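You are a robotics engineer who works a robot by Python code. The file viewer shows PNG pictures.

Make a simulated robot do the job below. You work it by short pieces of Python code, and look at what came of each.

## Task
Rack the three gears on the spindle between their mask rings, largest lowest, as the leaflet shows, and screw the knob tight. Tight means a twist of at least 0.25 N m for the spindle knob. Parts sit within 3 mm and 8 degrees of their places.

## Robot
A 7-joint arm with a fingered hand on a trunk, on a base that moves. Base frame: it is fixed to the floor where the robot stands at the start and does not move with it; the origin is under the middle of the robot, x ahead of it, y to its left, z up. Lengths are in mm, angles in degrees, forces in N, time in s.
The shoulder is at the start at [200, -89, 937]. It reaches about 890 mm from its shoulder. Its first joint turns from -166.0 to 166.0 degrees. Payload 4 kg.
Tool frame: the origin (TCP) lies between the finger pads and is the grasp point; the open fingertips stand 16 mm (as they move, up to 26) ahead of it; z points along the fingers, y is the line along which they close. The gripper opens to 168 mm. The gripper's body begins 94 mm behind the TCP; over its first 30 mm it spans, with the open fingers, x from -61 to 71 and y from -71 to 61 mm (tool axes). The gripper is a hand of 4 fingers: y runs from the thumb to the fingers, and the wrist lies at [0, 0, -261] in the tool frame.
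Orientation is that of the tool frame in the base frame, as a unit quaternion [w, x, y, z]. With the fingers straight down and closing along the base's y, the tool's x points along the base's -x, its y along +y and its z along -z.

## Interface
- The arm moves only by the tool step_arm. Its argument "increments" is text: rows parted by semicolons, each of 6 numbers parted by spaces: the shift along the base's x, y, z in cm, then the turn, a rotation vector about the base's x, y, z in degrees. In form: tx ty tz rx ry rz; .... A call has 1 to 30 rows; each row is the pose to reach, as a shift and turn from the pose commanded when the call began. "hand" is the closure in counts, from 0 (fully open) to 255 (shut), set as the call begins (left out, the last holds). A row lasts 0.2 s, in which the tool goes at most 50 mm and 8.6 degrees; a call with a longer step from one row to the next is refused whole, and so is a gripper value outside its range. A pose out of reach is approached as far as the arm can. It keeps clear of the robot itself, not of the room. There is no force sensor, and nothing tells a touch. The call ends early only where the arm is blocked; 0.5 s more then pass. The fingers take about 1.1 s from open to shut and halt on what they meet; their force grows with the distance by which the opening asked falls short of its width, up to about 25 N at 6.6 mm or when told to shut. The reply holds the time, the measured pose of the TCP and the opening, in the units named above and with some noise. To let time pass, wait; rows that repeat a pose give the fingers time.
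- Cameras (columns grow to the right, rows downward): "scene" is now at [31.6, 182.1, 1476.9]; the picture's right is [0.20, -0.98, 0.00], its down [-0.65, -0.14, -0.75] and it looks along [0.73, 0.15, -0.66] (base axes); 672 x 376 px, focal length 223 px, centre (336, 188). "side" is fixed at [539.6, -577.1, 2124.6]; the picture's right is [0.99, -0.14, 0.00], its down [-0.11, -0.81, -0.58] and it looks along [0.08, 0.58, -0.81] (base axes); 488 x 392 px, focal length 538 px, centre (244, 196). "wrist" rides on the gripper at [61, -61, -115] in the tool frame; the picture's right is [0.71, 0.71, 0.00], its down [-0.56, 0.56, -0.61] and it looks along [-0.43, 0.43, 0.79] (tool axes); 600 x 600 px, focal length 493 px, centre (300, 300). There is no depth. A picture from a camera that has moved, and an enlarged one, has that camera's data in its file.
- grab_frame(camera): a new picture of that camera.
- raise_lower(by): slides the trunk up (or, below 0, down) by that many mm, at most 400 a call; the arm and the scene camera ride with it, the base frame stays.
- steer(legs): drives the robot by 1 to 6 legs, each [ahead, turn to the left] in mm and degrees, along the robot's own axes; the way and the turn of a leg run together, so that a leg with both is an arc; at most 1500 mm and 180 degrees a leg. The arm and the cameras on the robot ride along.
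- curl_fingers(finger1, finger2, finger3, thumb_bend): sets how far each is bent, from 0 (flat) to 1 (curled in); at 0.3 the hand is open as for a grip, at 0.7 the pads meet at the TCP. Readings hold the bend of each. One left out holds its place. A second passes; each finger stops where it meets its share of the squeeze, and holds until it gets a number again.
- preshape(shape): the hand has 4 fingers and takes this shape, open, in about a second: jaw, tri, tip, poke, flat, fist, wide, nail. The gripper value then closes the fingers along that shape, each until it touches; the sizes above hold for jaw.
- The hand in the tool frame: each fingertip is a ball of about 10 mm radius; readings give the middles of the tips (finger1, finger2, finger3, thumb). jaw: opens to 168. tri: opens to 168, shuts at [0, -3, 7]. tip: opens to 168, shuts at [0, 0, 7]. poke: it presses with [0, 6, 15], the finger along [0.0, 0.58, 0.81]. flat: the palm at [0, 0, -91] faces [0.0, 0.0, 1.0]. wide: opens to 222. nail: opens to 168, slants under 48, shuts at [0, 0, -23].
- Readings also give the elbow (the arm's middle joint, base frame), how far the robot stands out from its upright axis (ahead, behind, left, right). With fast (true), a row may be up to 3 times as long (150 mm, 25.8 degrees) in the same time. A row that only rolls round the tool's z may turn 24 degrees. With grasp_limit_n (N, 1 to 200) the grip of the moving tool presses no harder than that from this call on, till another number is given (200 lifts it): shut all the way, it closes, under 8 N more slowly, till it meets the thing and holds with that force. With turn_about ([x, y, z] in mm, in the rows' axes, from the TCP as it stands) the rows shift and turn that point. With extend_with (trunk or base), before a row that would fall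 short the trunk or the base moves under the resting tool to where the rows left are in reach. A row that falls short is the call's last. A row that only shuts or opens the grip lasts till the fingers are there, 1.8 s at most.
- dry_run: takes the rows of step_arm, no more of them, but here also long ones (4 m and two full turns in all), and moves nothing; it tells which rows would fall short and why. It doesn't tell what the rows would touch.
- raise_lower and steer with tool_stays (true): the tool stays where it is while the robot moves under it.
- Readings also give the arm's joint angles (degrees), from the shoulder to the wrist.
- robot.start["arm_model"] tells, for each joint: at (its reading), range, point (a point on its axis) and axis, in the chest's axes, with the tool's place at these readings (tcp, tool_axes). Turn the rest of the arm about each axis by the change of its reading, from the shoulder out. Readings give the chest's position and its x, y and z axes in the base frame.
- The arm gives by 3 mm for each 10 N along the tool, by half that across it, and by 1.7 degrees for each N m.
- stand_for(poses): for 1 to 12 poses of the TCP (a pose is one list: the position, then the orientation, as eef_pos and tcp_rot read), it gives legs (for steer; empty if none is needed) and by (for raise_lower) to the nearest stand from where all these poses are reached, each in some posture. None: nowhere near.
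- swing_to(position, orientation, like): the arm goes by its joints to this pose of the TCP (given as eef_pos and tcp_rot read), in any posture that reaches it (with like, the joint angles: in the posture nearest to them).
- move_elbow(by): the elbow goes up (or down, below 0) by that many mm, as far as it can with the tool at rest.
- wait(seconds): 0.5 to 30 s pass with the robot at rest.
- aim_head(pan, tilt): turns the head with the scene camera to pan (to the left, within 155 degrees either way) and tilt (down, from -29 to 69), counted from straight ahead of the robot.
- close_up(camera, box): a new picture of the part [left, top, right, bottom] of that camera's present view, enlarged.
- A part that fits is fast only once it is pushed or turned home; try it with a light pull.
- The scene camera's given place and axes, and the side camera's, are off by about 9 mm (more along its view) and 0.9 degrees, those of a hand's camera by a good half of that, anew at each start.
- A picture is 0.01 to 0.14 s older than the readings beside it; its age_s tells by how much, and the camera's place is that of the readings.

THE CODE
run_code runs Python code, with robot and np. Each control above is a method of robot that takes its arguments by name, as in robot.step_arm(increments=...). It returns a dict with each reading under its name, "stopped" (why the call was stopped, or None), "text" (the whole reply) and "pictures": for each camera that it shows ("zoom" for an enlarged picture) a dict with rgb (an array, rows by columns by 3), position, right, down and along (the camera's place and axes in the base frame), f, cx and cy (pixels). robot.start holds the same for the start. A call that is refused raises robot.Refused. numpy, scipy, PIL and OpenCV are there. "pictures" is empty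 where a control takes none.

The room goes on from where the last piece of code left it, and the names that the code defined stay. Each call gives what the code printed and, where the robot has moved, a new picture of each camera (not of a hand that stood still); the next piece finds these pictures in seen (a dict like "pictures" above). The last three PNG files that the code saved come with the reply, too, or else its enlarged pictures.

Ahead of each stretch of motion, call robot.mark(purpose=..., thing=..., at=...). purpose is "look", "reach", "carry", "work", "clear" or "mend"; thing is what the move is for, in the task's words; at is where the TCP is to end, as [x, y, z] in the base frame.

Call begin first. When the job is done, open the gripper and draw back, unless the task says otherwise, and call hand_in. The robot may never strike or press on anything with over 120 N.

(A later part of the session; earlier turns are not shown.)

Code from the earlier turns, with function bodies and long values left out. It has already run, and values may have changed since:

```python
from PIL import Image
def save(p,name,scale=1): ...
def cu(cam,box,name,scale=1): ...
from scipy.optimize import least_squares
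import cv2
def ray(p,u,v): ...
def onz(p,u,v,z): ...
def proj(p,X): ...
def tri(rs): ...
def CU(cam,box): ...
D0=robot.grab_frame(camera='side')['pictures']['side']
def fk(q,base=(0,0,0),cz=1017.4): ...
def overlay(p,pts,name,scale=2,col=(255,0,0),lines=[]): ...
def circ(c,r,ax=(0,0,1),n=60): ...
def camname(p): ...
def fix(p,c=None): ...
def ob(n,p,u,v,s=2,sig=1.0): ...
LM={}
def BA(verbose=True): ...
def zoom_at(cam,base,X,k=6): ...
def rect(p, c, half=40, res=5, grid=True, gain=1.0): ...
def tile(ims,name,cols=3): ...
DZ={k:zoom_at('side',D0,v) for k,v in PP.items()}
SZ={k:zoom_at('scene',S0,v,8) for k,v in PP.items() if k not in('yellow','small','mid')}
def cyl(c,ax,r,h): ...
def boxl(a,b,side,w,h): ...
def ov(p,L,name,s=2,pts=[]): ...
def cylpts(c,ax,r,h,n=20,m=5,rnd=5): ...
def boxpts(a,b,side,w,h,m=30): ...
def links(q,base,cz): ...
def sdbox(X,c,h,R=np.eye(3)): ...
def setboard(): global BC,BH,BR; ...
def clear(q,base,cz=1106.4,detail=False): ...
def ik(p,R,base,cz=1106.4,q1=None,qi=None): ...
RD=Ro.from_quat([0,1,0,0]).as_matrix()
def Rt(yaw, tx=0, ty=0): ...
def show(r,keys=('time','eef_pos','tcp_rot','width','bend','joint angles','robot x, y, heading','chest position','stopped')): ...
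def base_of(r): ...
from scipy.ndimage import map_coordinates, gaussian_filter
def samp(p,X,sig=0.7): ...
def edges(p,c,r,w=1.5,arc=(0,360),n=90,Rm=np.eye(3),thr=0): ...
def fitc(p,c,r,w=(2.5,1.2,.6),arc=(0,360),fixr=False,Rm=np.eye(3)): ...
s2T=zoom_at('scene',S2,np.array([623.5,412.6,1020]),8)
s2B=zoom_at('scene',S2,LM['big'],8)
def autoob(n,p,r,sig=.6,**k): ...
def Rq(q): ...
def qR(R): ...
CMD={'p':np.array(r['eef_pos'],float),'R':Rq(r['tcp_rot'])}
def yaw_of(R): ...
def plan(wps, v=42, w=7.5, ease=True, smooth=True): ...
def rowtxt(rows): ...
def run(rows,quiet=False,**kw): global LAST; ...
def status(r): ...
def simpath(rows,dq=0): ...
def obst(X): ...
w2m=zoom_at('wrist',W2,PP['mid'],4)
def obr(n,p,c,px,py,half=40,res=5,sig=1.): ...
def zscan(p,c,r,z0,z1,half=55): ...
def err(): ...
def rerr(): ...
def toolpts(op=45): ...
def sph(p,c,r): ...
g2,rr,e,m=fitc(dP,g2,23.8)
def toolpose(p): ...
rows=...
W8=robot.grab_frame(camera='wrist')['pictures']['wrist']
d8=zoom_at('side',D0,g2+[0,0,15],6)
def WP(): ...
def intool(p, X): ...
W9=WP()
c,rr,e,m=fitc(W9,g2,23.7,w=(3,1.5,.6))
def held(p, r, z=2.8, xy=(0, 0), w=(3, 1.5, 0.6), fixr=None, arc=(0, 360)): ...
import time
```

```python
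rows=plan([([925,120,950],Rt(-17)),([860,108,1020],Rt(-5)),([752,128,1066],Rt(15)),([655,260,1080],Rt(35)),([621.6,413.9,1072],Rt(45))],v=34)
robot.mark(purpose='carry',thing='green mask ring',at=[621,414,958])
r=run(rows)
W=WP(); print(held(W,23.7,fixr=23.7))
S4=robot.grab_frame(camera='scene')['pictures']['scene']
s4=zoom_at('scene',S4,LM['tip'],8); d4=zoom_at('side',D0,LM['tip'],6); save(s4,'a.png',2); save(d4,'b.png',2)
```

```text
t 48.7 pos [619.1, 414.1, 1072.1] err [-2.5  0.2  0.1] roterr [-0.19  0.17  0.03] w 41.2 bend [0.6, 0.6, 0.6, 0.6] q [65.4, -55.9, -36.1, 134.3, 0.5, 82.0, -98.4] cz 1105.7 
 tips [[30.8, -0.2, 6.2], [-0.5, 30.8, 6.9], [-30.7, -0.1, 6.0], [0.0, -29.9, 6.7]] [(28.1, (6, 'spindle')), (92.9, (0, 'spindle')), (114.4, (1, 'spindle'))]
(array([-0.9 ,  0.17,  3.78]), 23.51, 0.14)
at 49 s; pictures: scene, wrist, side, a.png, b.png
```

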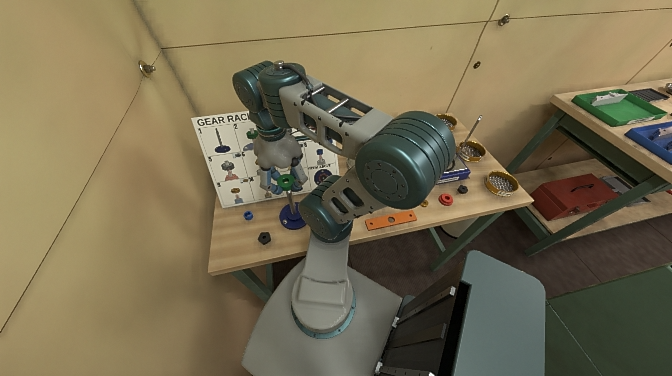

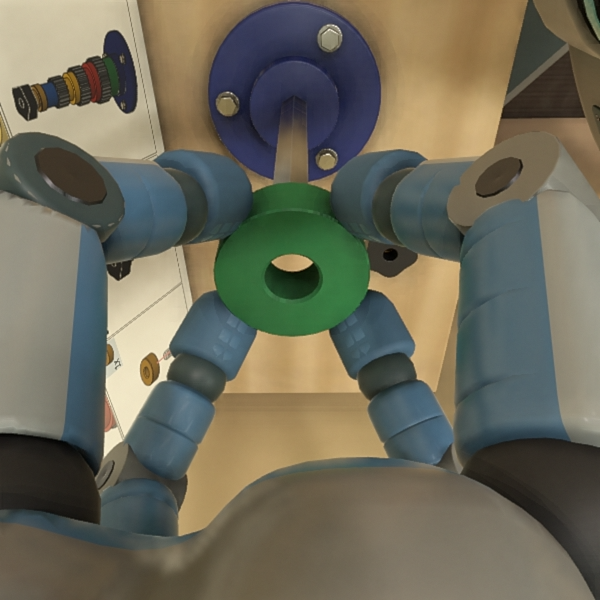

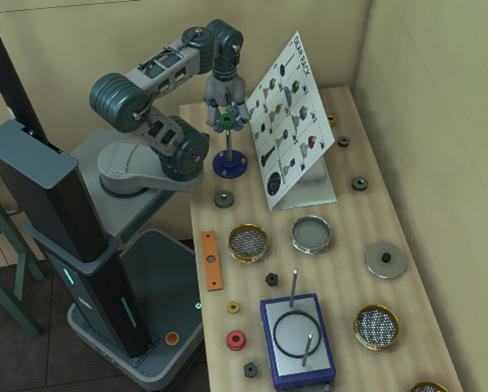

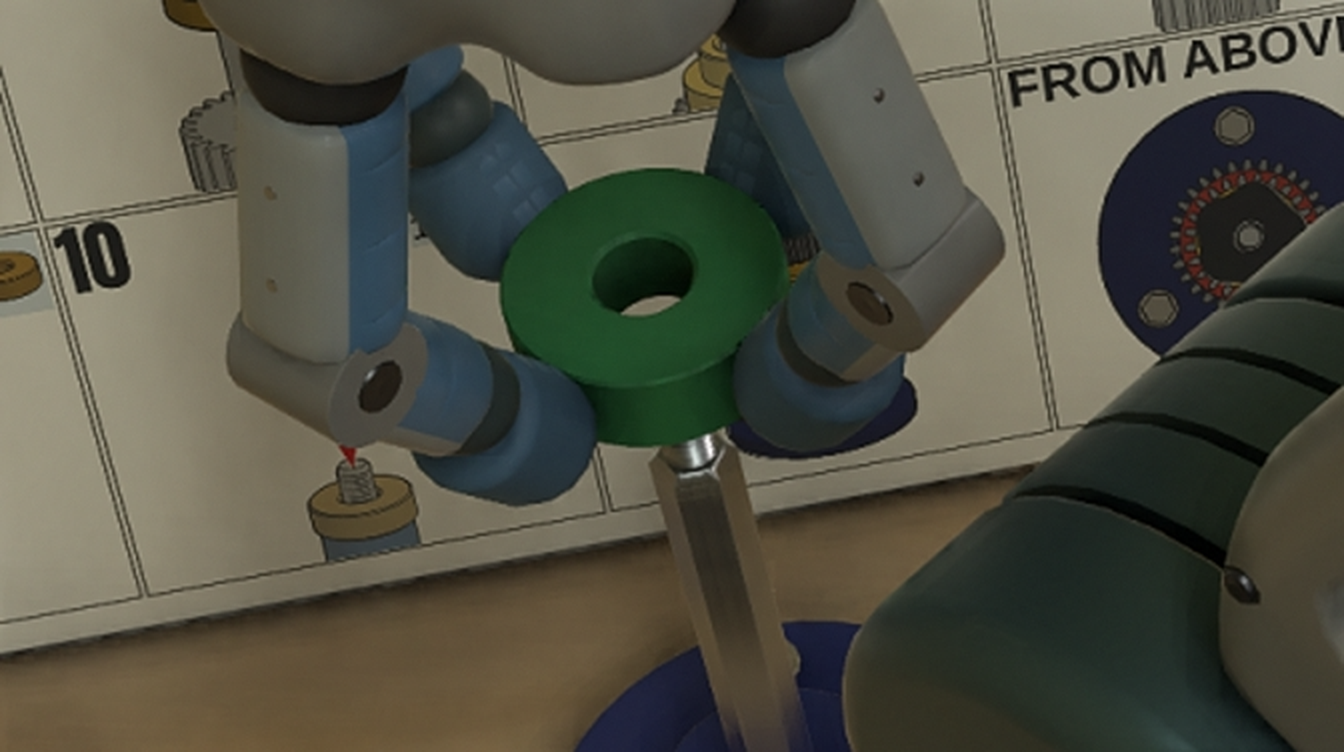

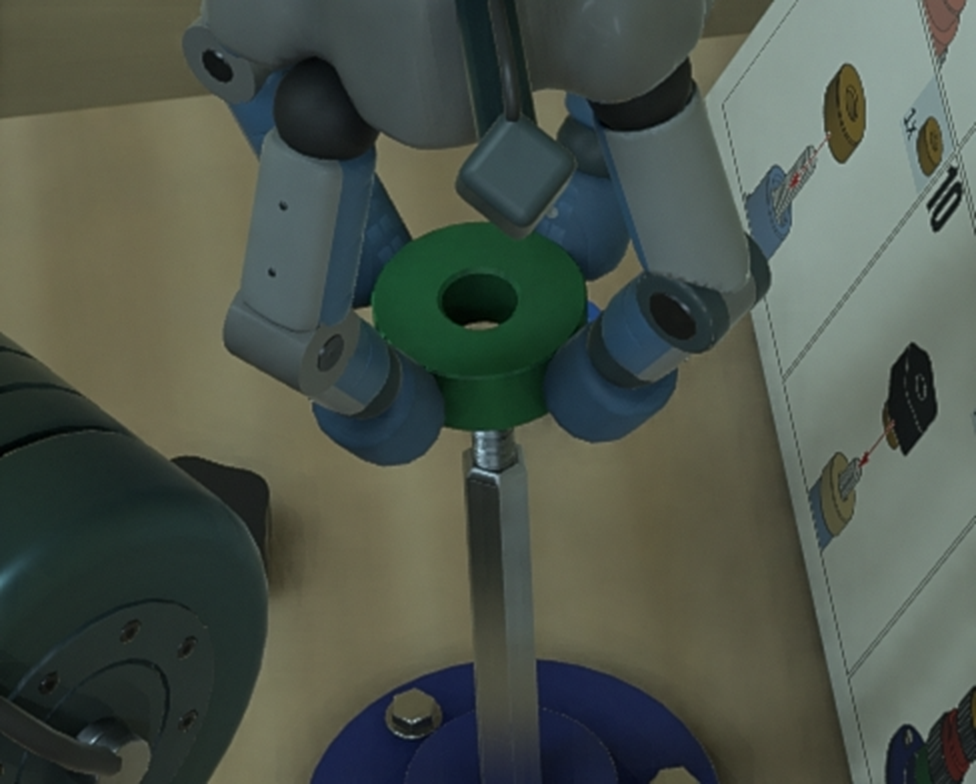

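```python
AXS=np.array([621.8,413.95])
def latdir(p,X):
    d=np.array(X[:2])-np.array(fix(p)['position'])[:2];d/=np.linalg.norm(d);return np.array([-d[1],d[0]])
def shaft(p,z0,z1,hw=7.5,w=2.5,ax=None):
    ax=AXS if ax is None else ax;n=latdir(p,ax);zs=np.linspace(z0,z1,30);s=np.arange(-hw-w,hw+w,.05)
    X=np.stack(np.broadcast_arrays(ax[0]+n[0]*s[None,:],ax[1]+n[1]*s[None,:],zs[:,None]),-1)
    g=np.nanmean(np.linalg.norm(np.gradient(samp(p,X),axis=1),axis=2),0)
    out=[]
    for sg in(-1,1):
        m=np.abs(s-sg*hw)<w;k=np.where(m)[0][g[m].argmax()];kk=np.arange(max(k-6,0),min(k+7,len(s)));ww=np.maximum(g[kk]-.6*g[k],0);out.append((s[kk]*ww).sum()/ww.sum())
    return n,(out[0]+out[1])/2,out[1]-out[0]
W10=WP(); w10=CU('wrist',[195,0,395,200]); w10r=CU('wrist',[195,165,395,365])
T,R=toolpose(W10); print('tool',T)
zt=T[2]-2.6
for p in (w10r,s4,d4):
    c,rr,e,m=fitc(p,[T[0],T[1],zt],23.7,w=(3,1.5,.6)); c2,r2,e2,_=fitc(p,c,9.3,w=(.5,.4))
    n=latdir(p,AXS);print(camname(p),c,round(rr,2),round(e,2),'hole',c2,round(r2,2),'lat',n,(c[:2]-AXS)@n)
print(shaft(s4,985,1012),shaft(d4,975,1012),shaft(w10,930,980))
print('hub',fitc(w10,[AXS[0],AXS[1],899],25.5),'flange',fitc(w10,[AXS[0],AXS[1],887],50))
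ov(w10,[circ(LM[k],4.5) for k in['boltL','boltF','boltB']]+[circ([*AXS,899],25.5)],'a.png',2)
```

```text
tool [ 621.23  413.39 1072.76]
wrist [ 621.61  412.9  1070.16] 23.75 0.07 hole [ 621.6   413.43 1070.16] 9.38 lat [-1.    0.02] 0.1665361716121019
scene [ 621.22  414.18 1070.16] 24.08 0.13 hole [ 621.91  414.12 1070.16] 9.36 lat [-0.11  0.99] 0.2849393701064684
side [ 620.87  415.38 1070.16] 23.79 0.15 hole [ 620.87  415.96 1070.16] 9.38 lat [-1.    0.09] 1.0546255040197008
(array([-0.11,  0.99]), np.float64(0.04504421540760095), np.float64(16.00912754420807)) (array([-1.  ,  0.09]), np.float64(-0.3859821747110588), np.float64(14.507940150394923)) (array([-1.  ,  0.02]), np.float64(-0.7303892671441901), np.float64(14.63384275584648))
hub (array([621.9, 415.1, 899. ]), np.float64(25.84702388673155), 0.06302815689345481, 79) flange (array([621.82, 414.73, 887.  ]), np.float64(51.568194301198346), 0.10502060681012984, 87)
at 49 s; pictures: a.png
```

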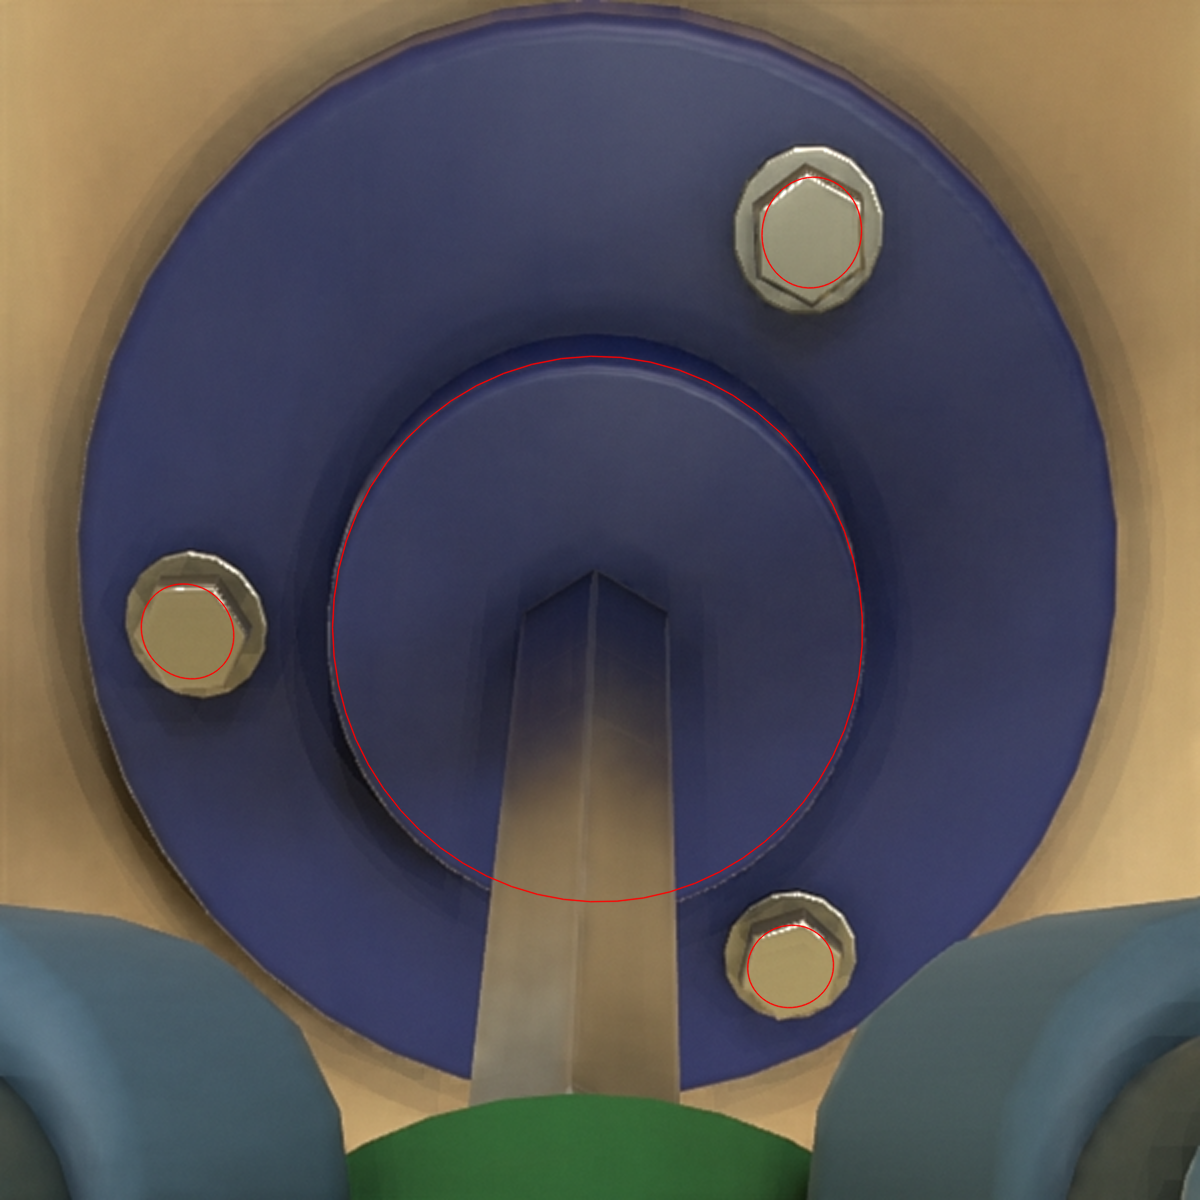

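```python
def offs(rad,ztool,shz=(985,1012),w=(3,1.5,.6),verbose=True,name=None):
    # offset of the held part's top circle from the spindle axis, by the scene and side cameras
    W=WP();T,R=toolpose(W);S=robot.grab_frame(camera='scene')['pictures']['scene']
    zc=np.array([AXS[0],AXS[1],(T[2]+shz[0])/2]);s=zoom_at('scene',S,zc,7);d=zoom_at('side',D0,zc,6)
    N=[];b=[]
    for p in (s,d):
        c,rr,e,m=fitc(p,[T[0],T[1],T[2]-ztool],rad,w=w);n,o,wd=shaft(p,*shz)
        N.append(n);b.append((c[:2]-AXS)@n-o)
        if verbose: print(camname(p),c,round(rr,2),round(e,2),'shaft',round(o,2),round(wd,2),'rel',round(b[-1],2))
    if name:
        a=np.asarray(s['rgb']).astype(np.uint8);bb=np.asarray(d['rgb']).astype(np.uint8)[8:384]
        Image.fromarray(np.hstack([a[:,136:536],bb[:,44:444]])).resize((1600,752),Image.LANCZOS).save(name)
    return np.linalg.solve(np.array(N),b),W,s,d
# hex shoulder height
print('shoulder',tri([ray(fix(s2T),681/2,400/2),(np.array([AXS[0]-7,AXS[1],0]),np.array([0,0,1.]))]))
p0=CMD['p']+[1.3,-0.1,0]
r=run([(np.array([p0[0],p0[1],z]),CMD['R']) for z in (1066,1055,1046)])
o,W,s,d=offs(23.7,2.6,(970,1000),name='a.png'); print(o)
```

```text
shoulder (array([ 614.85,  413.47, 1021.53]), [0.5, 0.5])
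t 49.7 pos [621.1, 414.6, 1044.7] err [-1.8  0.8 -1.3] roterr [0.02 0.26 0.03] w 41.2 bend [0.6, 0.6, 0.6, 0.6] q [65.7, -55.2, -35.0, 139.2, -0.3, 75.9, -98.5] cz 1105.7 
 tips [[30.8, -0.2, 6.2], [-0.5, 30.8, 6.9], [-30.7, -0.1, 6.0], [0.0, -29.9, 6.7]] [(24.5, (6, 'spindle')), (93.8, (0, 'spindle')), (112.7, (6, 'board'))]
scene [ 623.9   413.87 1041.64] 24.05 0.15 shaft -1.53 12.9 rel 1.22
side [ 623.34  415.18 1041.64] 24.03 0.19 shaft -0.38 14.52 rel -1.04
[1.16 1.36]
at 50 s; pictures: scene, wrist, side, a.png
```

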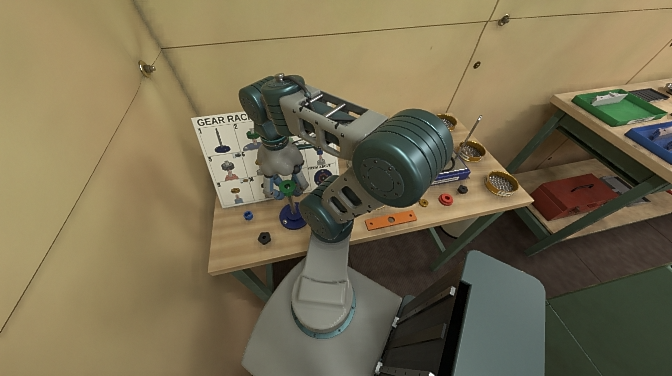

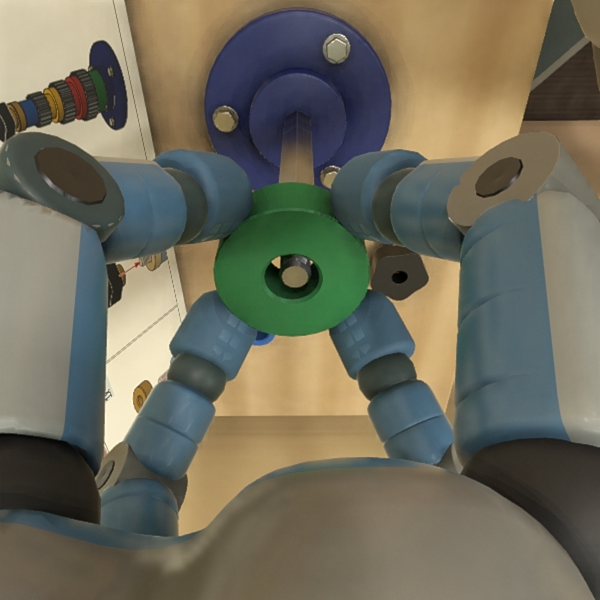

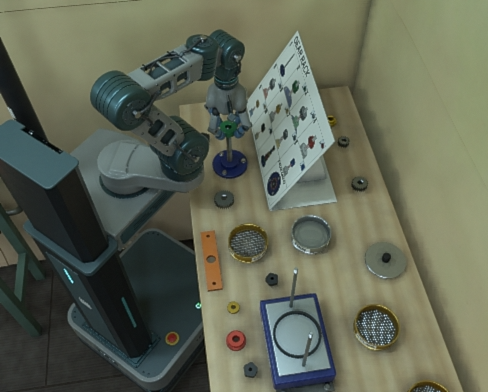

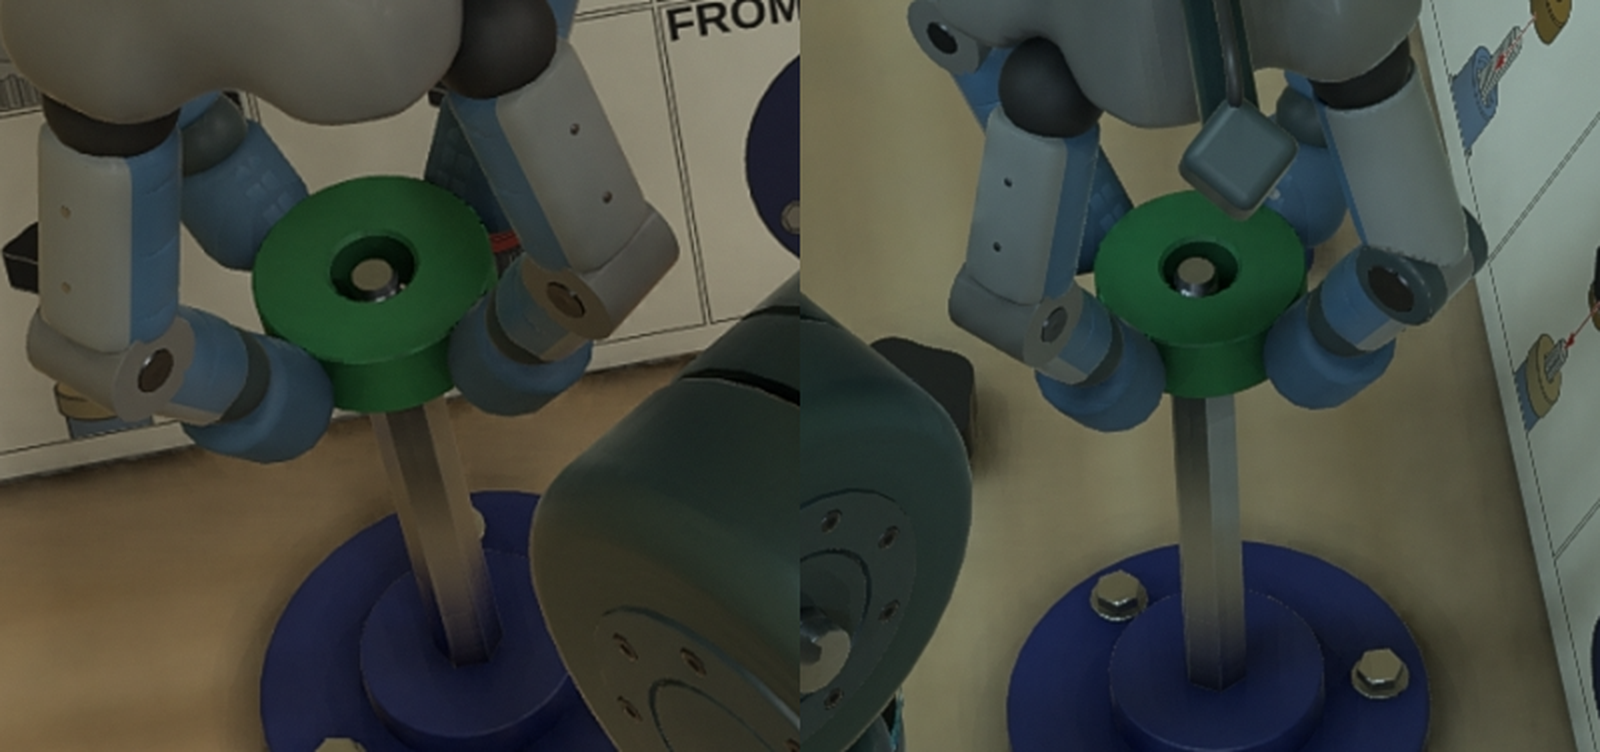

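```python
ZT=1041.8
def tipoffs(rad,ztool,rt=3.7,w=(2,1,.5),name=None,pics=None,fitter=None):
    if pics is None:
        W=WP();S=robot.grab_frame(camera='scene')['pictures']['scene'];X=np.array([*AXS,ZT])
        pics=[zoom_at('wrist',W,X,3),zoom_at('scene',S,X,8),zoom_at('side',D0,X,6)]
    T,R=toolpose(pics[0]);ra=[];rb=[];ims=[]
    for p in pics:
        c,rr,e,m=(fitter or fitc)(p,[T[0],T[1],T[2]-ztool],rad,w=w)
        t,r2,e2,_=fitc(p,[AXS[0],AXS[1],ZT],rt,w=(1.2,.7,.4))
        o=np.array(fix(p)['position']);ra.append((o,(c-o)/np.linalg.norm(c-o)));rb.append((o,(t-o)/np.linalg.norm(t-o)))
        print(camname(p),'part',c,round(rr,2),round(e,2),'tip',t,round(r2,2),round(e2,2),'lat',round((c-t)[:2]@latdir(p,AXS),2))
        im=rect(p,np.array([AXS[0],AXS[1],ZT]),25,8,False,1.5)
        for cc,r_ in((c,rr),(t,r2)):
            k=(ZT-o[2])/(cc[2]-o[2]);cp=o+(cc-o)*k
            cv2.circle(im,(int((200-(cp[1]-AXS[1])*8)*16),int((200-(cp[0]-AXS[0])*8)*16)),int(r_*k*8*16),(255,0,0),1,cv2.LINE_AA,4)
        ims.append(im)
    if name: tile(ims,name)
    a=tri(ra)[0]-tri(rb)[0];print('offset',a);return a,pics
o,pics=tipoffs(23.7,2.6,name='a.png')
```

```text
wrist part [ 624.04  412.95 1041.64] 23.79 0.08 tip [ 622.12  413.78 1041.8 ] 3.46 0.12 lat -1.91
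scene part [ 623.96  413.88 1041.64] 24.05 0.11 tip [ 621.89  414.02 1041.8 ] 3.99 0.06 lat -0.36
side part [ 623.22  415.39 1041.64] 23.95 0.14 tip [ 622.11  414.45 1041.8 ] 4.06 0.08 lat -1.02
offset [ 1.5  -0.35  0.41]
at 50 s; pictures: a.png
```

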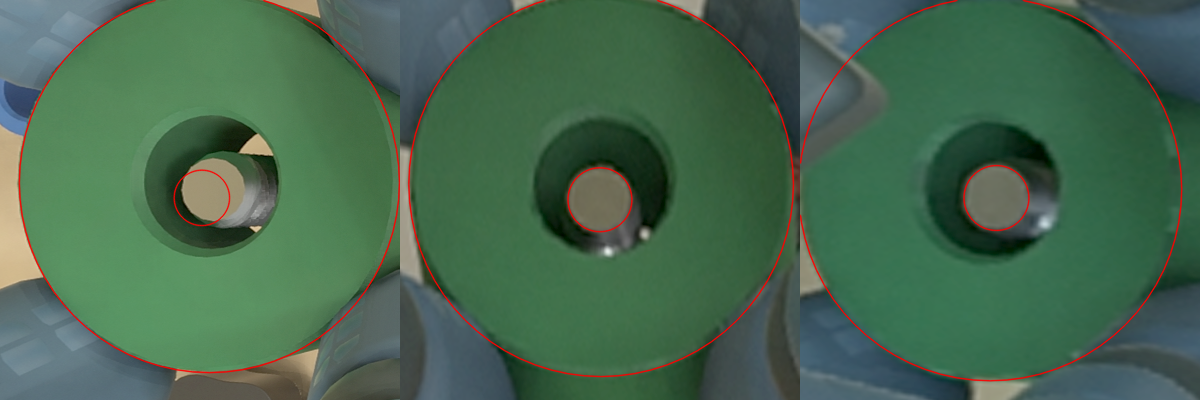

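```python
def gridc(p,c,r,span=2.5,step=.25,arc=(0,360),sign=0):
    t=np.radians(np.linspace(arc[0],arc[1],48,endpoint=False));D=np.stack([np.cos(t),np.sin(t),0*t],-1);g=np.arange(-span,span+.01,step)
    G=np.stack(np.broadcast_arrays(g[:,None],g[None,:],0*g[:,None]),-1).reshape(-1,3)+np.array(c,float)
    a=samp(p,G[:,None,:]+D*(r-.3));b=samp(p,G[:,None,:]+D*(r+.3))
    sc=np.nanmean(np.sqrt(np.linalg.norm(a-b,axis=2)),1);return G[np.nanargmax(sc)]
p0=CMD['p']+[-0.8,0.2,0]
rows=[(np.array([p0[0],p0[1],z]),CMD['R']) for z in (1042,1038,1033,1025,1012,996,980,966,958,955)]
print(robot.dry_run(increments=rowtxt(rows))['text'])
r=run(rows[:5])
W=WP(); print(held(W,23.7,fixr=23.7))
```

```text
every row is in reach
fingertips at the last pose, as now bent (base frame): [[600.0, 393.0, 948.0], [600.0, 436.0, 948.0], [643.0, 437.0, 949.0], [643.0, 393.0, 948.0]]
t 51.2 pos [620.6, 414.6, 1013.1] err [-1.5  0.6  1.1] roterr [0.02 0.26 0.13] w 41.2 bend [0.6, 0.6, 0.6, 0.6] q [69.5, -61.3, -30.9, 143.3, -0.2, 67.7, -96.4] cz 1105.6 
 tips [[30.8, -0.2, 6.2], [-0.5, 30.8, 6.9], [-30.7, -0.1, 6.0], [0.0, -29.9, 6.7]] [(23.4, (6, 'spindle')), (97.3, (6, 'board')), (99.8, (6, 'prop'))]
(array([ 0.27, -0.92,  2.3 ]), 23.8, 0.09)
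at 51 s; pictures: scene, wrist, side
```

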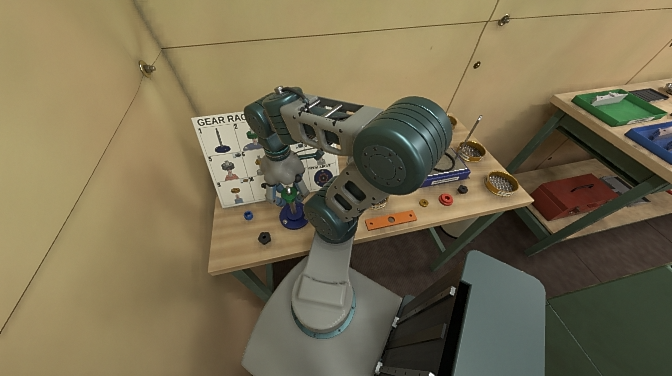

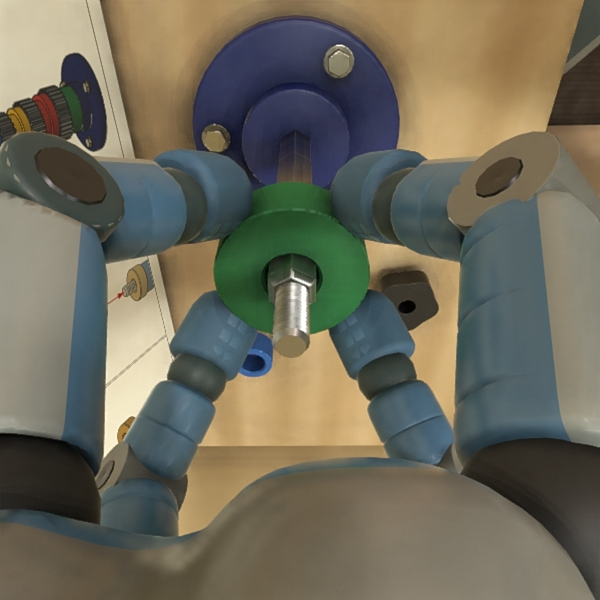

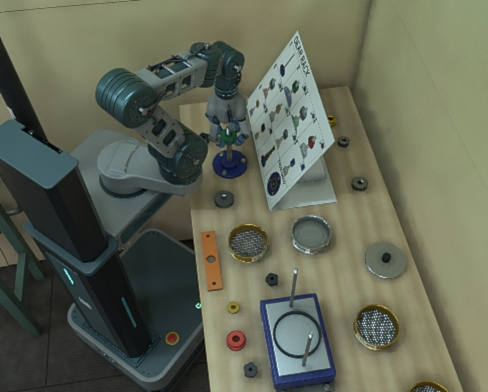

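```python
r=run(rows[5:])
W=WP(); print(held(W,23.7,fixr=23.7,w=(2,1,.5)))
S=robot.grab_frame(camera='scene')['pictures']['scene']; s=zoom_at('scene',S,np.array([*AXS,980]),4); save(s,'a.png',2)
```

```text
t 52.7 pos [622.2, 414.8, 954.5] err [ 0.1  0.8 -0.5] roterr [0.02 0.26 0.13] w 42.0 bend [0.6, 0.6, 0.6, 0.6] q [80.9, -76.4, -16.4, 145.2, -0.1, 51.4, -92.9] cz 1105.4 
 tips [[30.8, -0.2, 6.2], [-0.5, 30.8, 6.9], [-30.7, -0.1, 6.0], [0.0, -29.9, 6.7]] [(23.4, (6, 'spindle')), (68.7, (6, 'board')), (71.2, (6, 'prop'))]
(array([-0.41, -0.18,  3.01]), 23.66, 0.12)
at 53 s; pictures: scene, wrist, side, a.png
```

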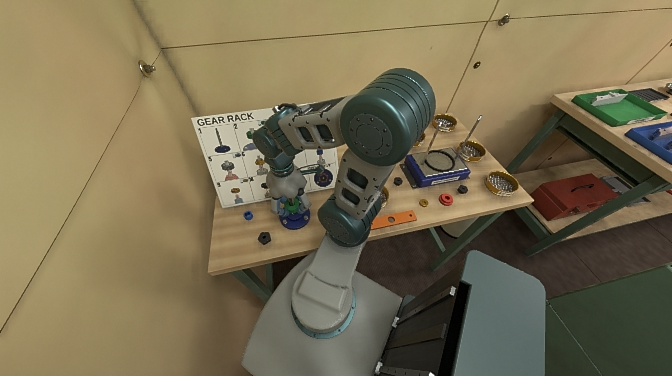

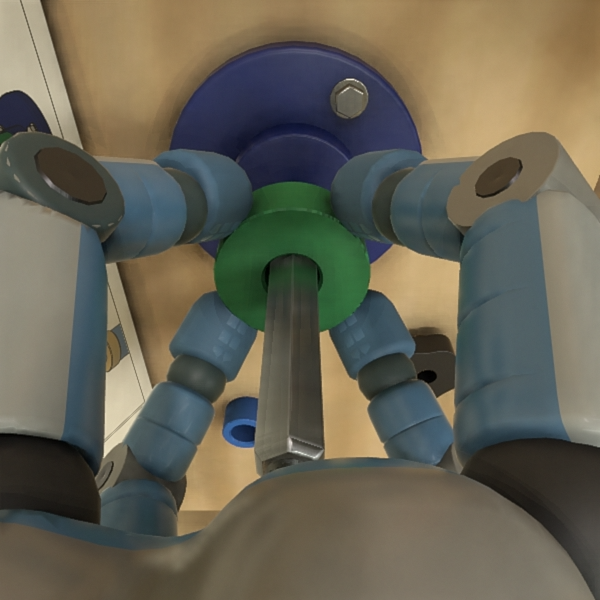

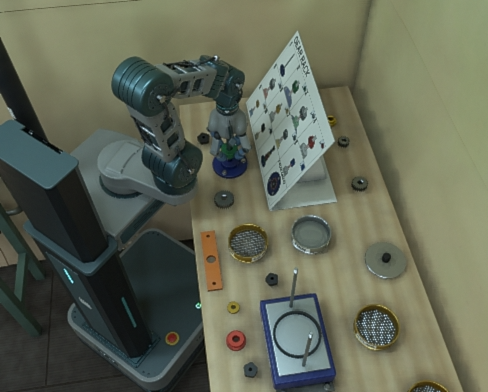

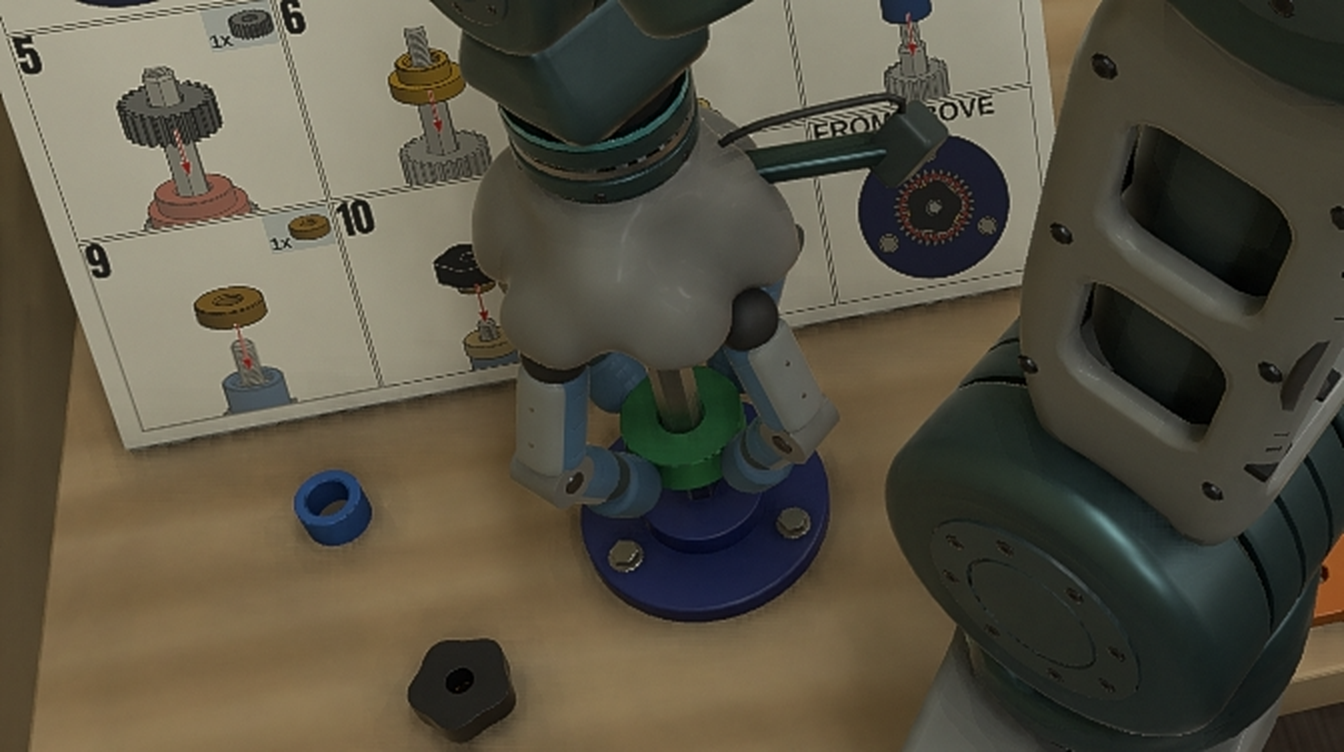

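```python
robot.mark(purpose='clear',thing='green mask ring',at=[622,414,1070])
r=run([(CMD['p'],CMD['R'])],hand=143)
BG=LM['big'].copy()
rows=plan([([622,414,1030],Rt(47)),([620,398,1070],Rt(50)),([600,320,1040],Rt(58)),([BG[0],BG[1],945],Rt(63))])
simpath(rows,10); print(robot.dry_run(increments=rowtxt(rows))['text'])
```

```text
t 53.9 pos [620.5, 414.5, 954.6] err [-1.6  0.5 -0.4] roterr [0.06 0.15 0.13] w 72.7 bend [0.52, 0.52, 0.53, 0.52] q [80.9, -76.3, -16.4, 145.2, -0.1, 51.3, -92.9] cz 1105.4 
 tips [[46.1, 0.8, 6.6], [-0.1, 47.2, 7.0], [-46.2, -0.1, 7.4], [0.7, -46.1, 6.9]] [(23.9, (6, 'spindle')), (68.0, (6, 'board')), (70.5, (6, 'prop'))]
[622.09 414.   976.33] [101. -97.  -6. 131.  -0.  55. -93.] 0.0 [(24.5, (6, 'spindle')), (78.7, (6, 'board'))]
[ 622.04  414.   1015.11] [101. -97. -10. 126.  -0.  64. -94.] 0.0 [(24.4, (6, 'spindle')), (97.5, (6, 'board'))]
[ 621.45  409.37 1053.34] [102. -98. -12. 120.  -0.  72. -96.] 0.0 [(22.6, (6, 'spindle')), (116.1, (6, 'board'))]
[ 616.42  380.89 1067.14] [ 110. -100.  -13.  118.   -0.   75. -105.] 0.0 [(11.5, (6, 'spindle')), (125.8, (6, 'board'))]
[ 607.19  345.24 1055.08] [ 119. -103.  -13.  121.   -0.   72. -114.] 0.0 [(13.9, (6, 'spindle')), (126.9, (6, 'board'))]
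[ 598.37  314.66 1033.78] [ 126. -104.  -12.  124.   -0.   68. -124.] 0.0 [(29.1, (6, 'spindle')), (123.0, (6, 'board'))]
[592.92 296.79 999.98] [ 130. -104.  -10.  129.   -0.   61. -130.] 0.0 [(30.6, (6, 'spindle')), (110.4, (6, 'board'))]
[589.82 288.14 962.4 ] [ 132. -104.   -6.  133.   -0.   52. -133.] 0.0 [(37.9, (6, 'spindle')), (93.9, (6, 'board'))]
[589.06 287.1  945.  ] [ 133. -105.   -3.  135.   -0.   48. -134.] 0.0 [(38.6, (6, 'spindle')), (85.8, (6, 'board'))]
every row is in reach
fingertips at the last pose, as now bent (base frame): [[568.0, 247.0, 938.0], [547.0, 309.0, 938.0], [609.0, 329.0, 938.0], [629.0, 267.0, 938.0]]
at 54 s; pictures: scene, wrist, side
```

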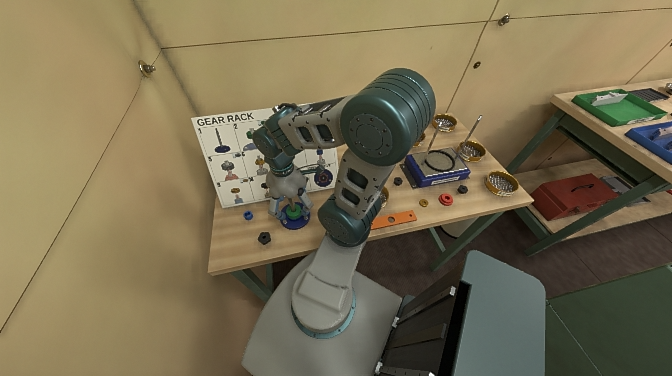

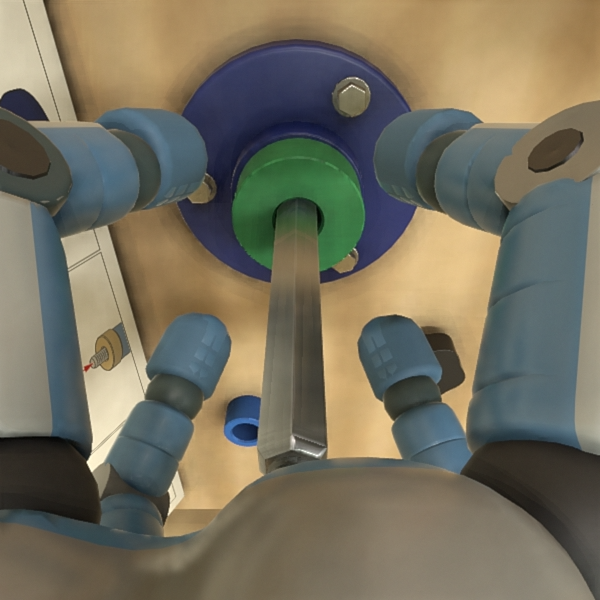

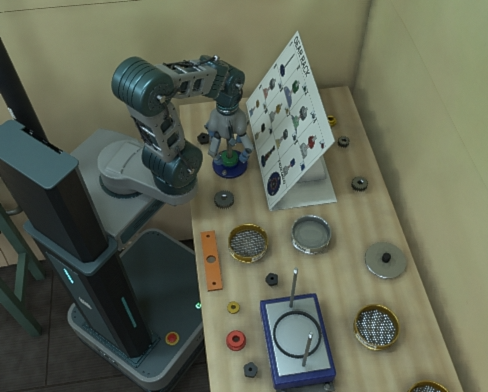

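```python
def fithex(p,c,af=17.0,ang=None,w=(1.0,.6,.4),Rm=np.eye(3),verbose=False):
    # hexagon of width af across flats in the plane through c; ang = direction of a corner
    c=np.array(c,float);u=np.linspace(-.2,.2,9)
    def pts(c,af,ang):
        a=np.radians(ang+30+60*np.arange(6));N=np.stack([np.cos(a),np.sin(a),0*a],-1)@Rm.T;Tn=np.stack([-np.sin(a),np.cos(a),0*a],-1)@Rm.T
        return (c+N[:,None]*af/2+Tn[:,None]*(u*af)[None,:,None]).reshape(-1,3),np.repeat(N,9,0)
    if ang is None:
        best=(-1,)
        for a in np.arange(-30,30,3.):
          for dx in np.arange(-1.5,1.6,.5):
            for dy in np.arange(-1.5,1.6,.5):
                cc=c+Rm@np.array([dx,dy,0]);X,N=pts(cc,af,a);sc=np.nanmean(np.sqrt(np.linalg.norm(samp(p,X+N*.3)-samp(p,X-N*.3),axis=1)))
                if sc>best[0]: best=(sc,a,cc)
        ang,c=best[1:]
    for ww in w:
        X,N=pts(c,af,ang);s=np.linspace(-ww,ww,31);g=np.nan_to_num(np.linalg.norm(np.gradient(samp(p,X[:,None]+N[:,None]*s[None,:,None]),axis=1),axis=2))
        k=g.argmax(1);ok=(k>0)&(k<30);E=((X+N*s[k][:,None]-c)@Rm)[ok];side=np.repeat(np.arange(6),9)[ok]
        def f(x):
            a=np.radians(x[3]+30+60*side);return (E[:,0]-x[0])*np.cos(a)+(E[:,1]-x[1])*np.sin(a)-x[2]/2
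        sol=least_squares(f,[0,0,af,ang],loss='cauchy',f_scale=.1);c=c+Rm@np.array([*sol.x[:2],0]);af,ang=sol.x[2:]
    return c,round(float(af),2),round(float(ang),1),round(float(np.median(np.abs(sol.fun))),2)
def fitgear(p,c,nt,rp,Rm=np.eye(3),span=2.0):
    # centre and tooth phase from the teeth's pattern on the pitch circle
    t=np.radians(np.arange(0,360,.5));D=np.stack([np.cos(t),np.sin(t),0*t],-1)@Rm.T
    I=np.nanmean([samp(p,np.array(c)+D*(rp+d)).mean(1) for d in(-.4,0,.4)],0);I=np.nan_to_num(I-gaussian_filter(np.nan_to_num(I),720/nt,mode='wrap'))
    z=(I*np.exp(1j*nt*t)).sum();return np.degrees(np.angle(z))/nt
for p in (s2B,SZ['big'],DZ['big']): print(camname(p),fithex(p,BG,16.8),fitgear(p,BG,32,26))
print('mid',fithex(w2m,LM['mid'],16.8),fithex(DZ['mid'],LM['mid'],16.8))
rows=plan([([622,414,1035],Rt(46)),([621,402,1078],Rt(49)),([600,315,1050],Rt(57)),([BG[0],BG[1],942],Rt(63))])
robot.mark(purpose='reach',thing='largest gear',at=[589,287,898])
r=run(rows)
W11=WP(); w11=zoom_at('wrist',W11,BG,2.5); print(fithex(w11,BG,16.8)); save(w11,'a.png')
```

```text
scene (array([588.93, 287.13, 895.26]), 16.57, -10.7, 0.09) 5.0534857767907555
scene (array([589.05, 287.23, 895.26]), 16.41, -10.4, 0.09) -4.660206275103366
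side (array([589.47, 287.02, 895.26]), 16.43, -9.2, 0.05) -0.2222944987013165
mid (array([976.81, 283.29, 895.25]), 16.44, 1.0, 0.03) (array([976.84, 283.26, 895.25]), 16.43, 1.8, 0.1)
t 56.2 pos [587.6, 287.4, 942.4] err [-1.46  0.3   0.4 ] roterr [ 0.04  0.16 -0.07] w 72.6 bend [0.52, 0.52, 0.53, 0.53] q [114.0, -87.5, -14.8, 146.8, 0.0, 48.1, -132.8] cz 1105.2 
 tips [[46.1, 0.8, 6.6], [-0.1, 47.2, 7.0], [-46.2, -0.1, 7.4], [0.7, -46.1, 6.9]] [(38.8, (6, 'spindle')), (85.6, (6, 'board')), (88.1, (6, 'prop'))]
(array([591.03, 286.04, 895.26]), 15.81, -11.3, 0.04)
at 56 s; pictures: scene, wrist, side, a.png
```

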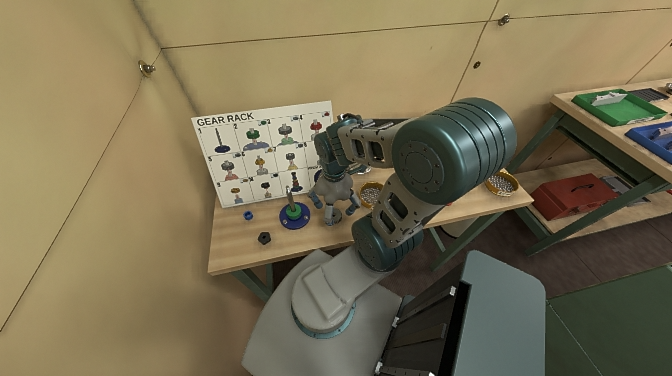

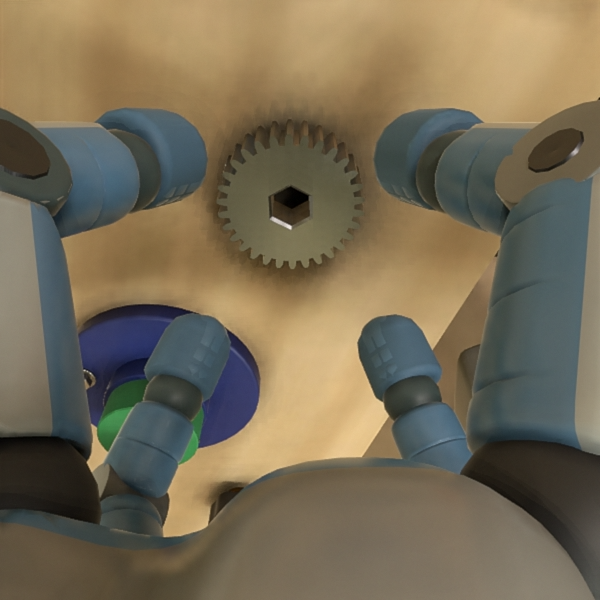

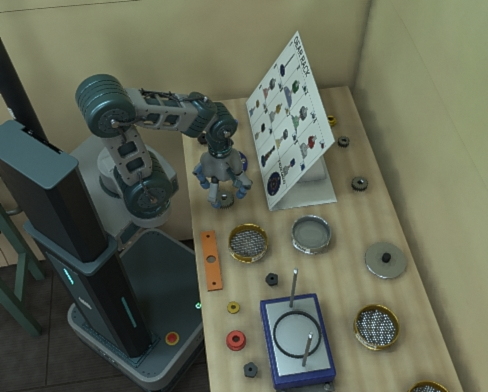

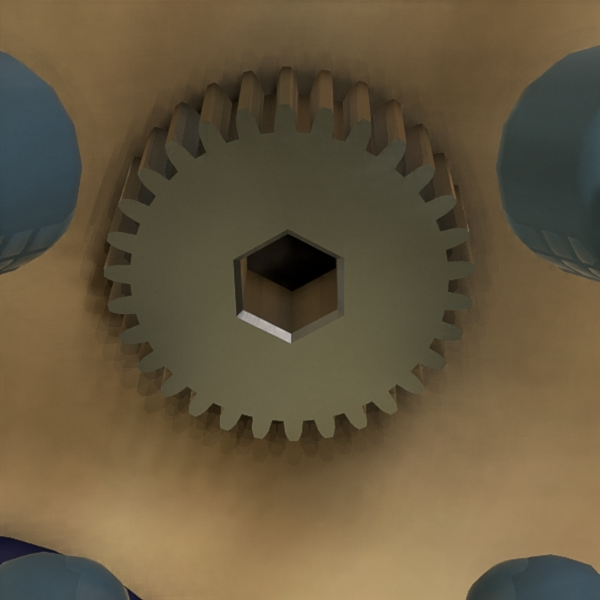

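```python
pg=np.array([589.8,287.0,898.0])
r=run(plan([(pg,Rt(63))],v=20),quiet=True)
r=run([(CMD['p'],CMD['R'])],hand=255,grasp_limit_n=7)
def heldhex(p,z=2.8,ang=None,af=16.45,xy=(0,0)):
    T,R=toolpose(p);c=T+R@np.array([xy[0],xy[1],z]);Rm=R@RD.T
    c,a,an,e=fithex(p,c,af,ang,Rm=Rm);o=np.array(fix(p)['position'])
    return intool(p,c),a,an,e
def WZ(k=3): 
    h=300/k; return CU('wrist',[293-h,270-h,293+h,270+h])
w=WZ(); print(heldhex(w))
r=run([(CMD['p']+[0,0,5],CMD['R']),(CMD['p']+[0,0,12],CMD['R'])])
for i in range(2):
    w=WZ(); print(heldhex(w)); time.sleep(0.4)
save(w,'a.png')
```

```text
t 58.6 pos [589.4, 286.5, 897.3] err [-0.4 -0.5 -0.7] roterr [ 0.04  0.16 -0.07] w 52.4 bend [0.58, 0.58, 0.58, 0.57] q [117.8, -91.2, -3.8, 147.8, -0.1, 36.1, -132.8] cz 1105.2 
 tips [[33.0, 0.0, 7.4], [-0.1, 34.4, 7.0], [-36.4, 0.1, 6.6], [0.1, -35.6, 6.7]] [(38.7, (6, 'spindle')), (65.8, (6, 'prop')), (66.6, (6, 'board'))]
(array([ 0.24, -1.56,  2.8 ]), 15.97, -14.4, 0.04)
t 59.5 pos [588.8, 286.2, 910.8] err [-1.  -0.8  0.8] roterr [ 0.    0.   -0.07] w 52.4 bend [0.58, 0.58, 0.58, 0.57] q [118.0, -91.4, -6.6, 147.1, 0.0, 39.5, -132.8] cz 1105.2 
 tips [[33.0, 0.0, 7.4], [-0.1, 34.4, 7.0], [-35.1, -0.2, 6.0], [0.1, -35.6, 6.7]] [(39.5, (6, 'spindle')), (72.7, (6, 'prop')), (73.2, (6, 'board'))]
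(array([ 0.26, -1.57,  2.8 ]), 15.98, -14.3, 0.04)
(array([ 0.26, -1.57,  2.8 ]), 15.98, -14.3, 0.04)
at 59 s; pictures: scene, wrist, side, a.png
```

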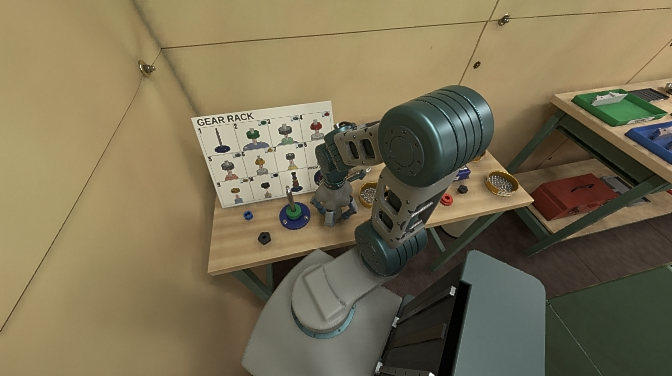

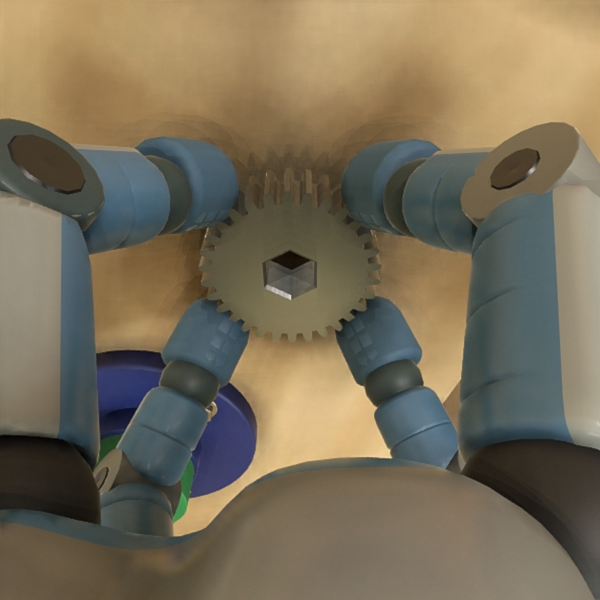

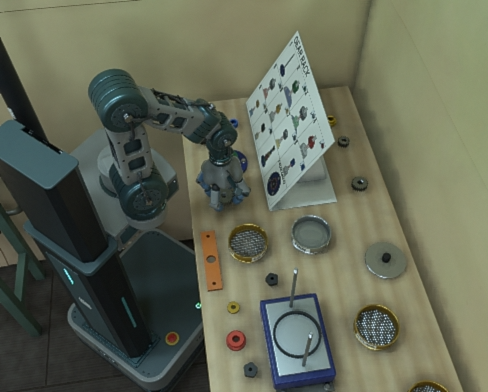

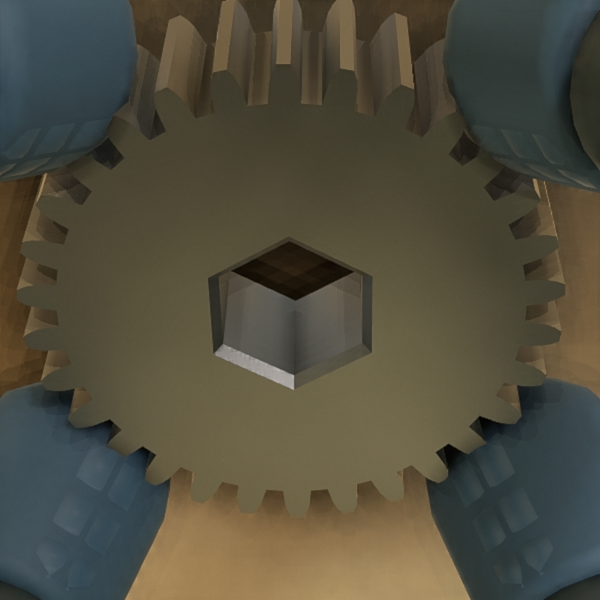

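```python
def fithex2(p,c,af,ang,Rm=np.eye(3),it=3):
    c=np.array(c,float);u=np.linspace(-.21,.21,11)
    for ww in (1.4,.9,.6)[:it]:
        a=np.radians(ang+30+60*np.arange(6));N=np.stack([np.cos(a),np.sin(a),0*a],-1)@Rm.T;Tn=np.stack([-np.sin(a),np.cos(a),0*a],-1)@Rm.T
        X=(c+N[:,None]*af/2+Tn[:,None]*(u*af)[None,:,None]).reshape(-1,3);N=np.repeat(N,11,0);side=np.repeat(np.arange(6),11)
        s=np.linspace(ww,-ww,57);I=samp(p,X[:,None]+N[:,None]*s[None,:,None]);D=np.linalg.norm(I-I[:,:5].mean(1,keepdims=True),axis=2)
        E=[];sd=[]
        for i in range(len(X)):
            k=np.where(D[i]>7)[0]
            if not len(k) or k[0]<5: continue
            k0=k[0];top=D[i,k0:k0+max(3,int(.3/(2*ww/56)))].max();kk=np.where(D[i]>=top/2)[0][0]
            f=(top/2-D[i,kk-1])/(D[i,kk]-D[i,kk-1]);E.append(X[i]+N[i]*(s[kk-1]+f*(s[kk]-s[kk-1])));sd.append(side[i])
        E=(np.array(E)-c)@Rm;sd=np.array(sd)
        def f(x):
            a=np.radians(x[3]+30+60*sd);return (E[:,0]-x[0])*np.cos(a)+(E[:,1]-x[1])*np.sin(a)-x[2]/2
        sol=least_squares(f,[0,0,af,ang],loss='cauchy',f_scale=.08);c=c+Rm@np.array([*sol.x[:2],0]);af,ang=sol.x[2:]
    return c,round(float(af),2),round(float(ang),2),round(float(np.median(np.abs(sol.fun))),3),len(E)
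def heldhex(p,z=2.8,af=16.45,xy=(0,0),name=None):
    T,R=toolpose(p);c=T+R@np.array([xy[0],xy[1],z]);Rm=R@RD.T
    c,a,an,e=fithex(p,c,af,None,Rm=Rm);c,a,an,e,n=fithex2(p,c,16.45,an,Rm)
    if name:
        t=np.radians(an+60*np.arange(7));ov(p,[c+(np.stack([np.cos(t),np.sin(t),0*t],-1)@Rm.T)*a/np.sqrt(3)],name,2)
    return intool(p,c),a,an,e,n
print(heldhex(w,name='a.png'))
print(fithex2(w11,[591,286,895.3],16.45,-11),fithex2(w2m,LM['mid'],16.45,1))
# spindle's hex angle from the wrist picture of its foot
V=np.array([onz(fix(w10),u/2,v/2,899) for u,v in[(526,612),(595,570),(667,612)]]);print(V,np.degrees(np.arctan2(*(V[0]-V[2])[1::-1])),np.linalg.norm(V[0]-V[2]))
print(np.degrees(np.arctan2(*(LM['boltL']-LM['boltF'])[1::-1])))
```

```text
(array([ 0.43, -1.76,  2.8 ]), 16.36, -14.23, 0.024, 66)
(array([591.16, 285.71, 895.3 ]), 16.38, -11.26, 0.031, 66) (array([976.82, 283.27, 895.25]), 16.52, 1.06, 0.019, 66)
[[628.61 411.   899.  ]
 [621.98 407.15 899.  ]
 [615.11 411.   899.  ]] 0.024763249268248536 13.501345760956891
90.40782801784871
at 59 s; pictures: a.png
```

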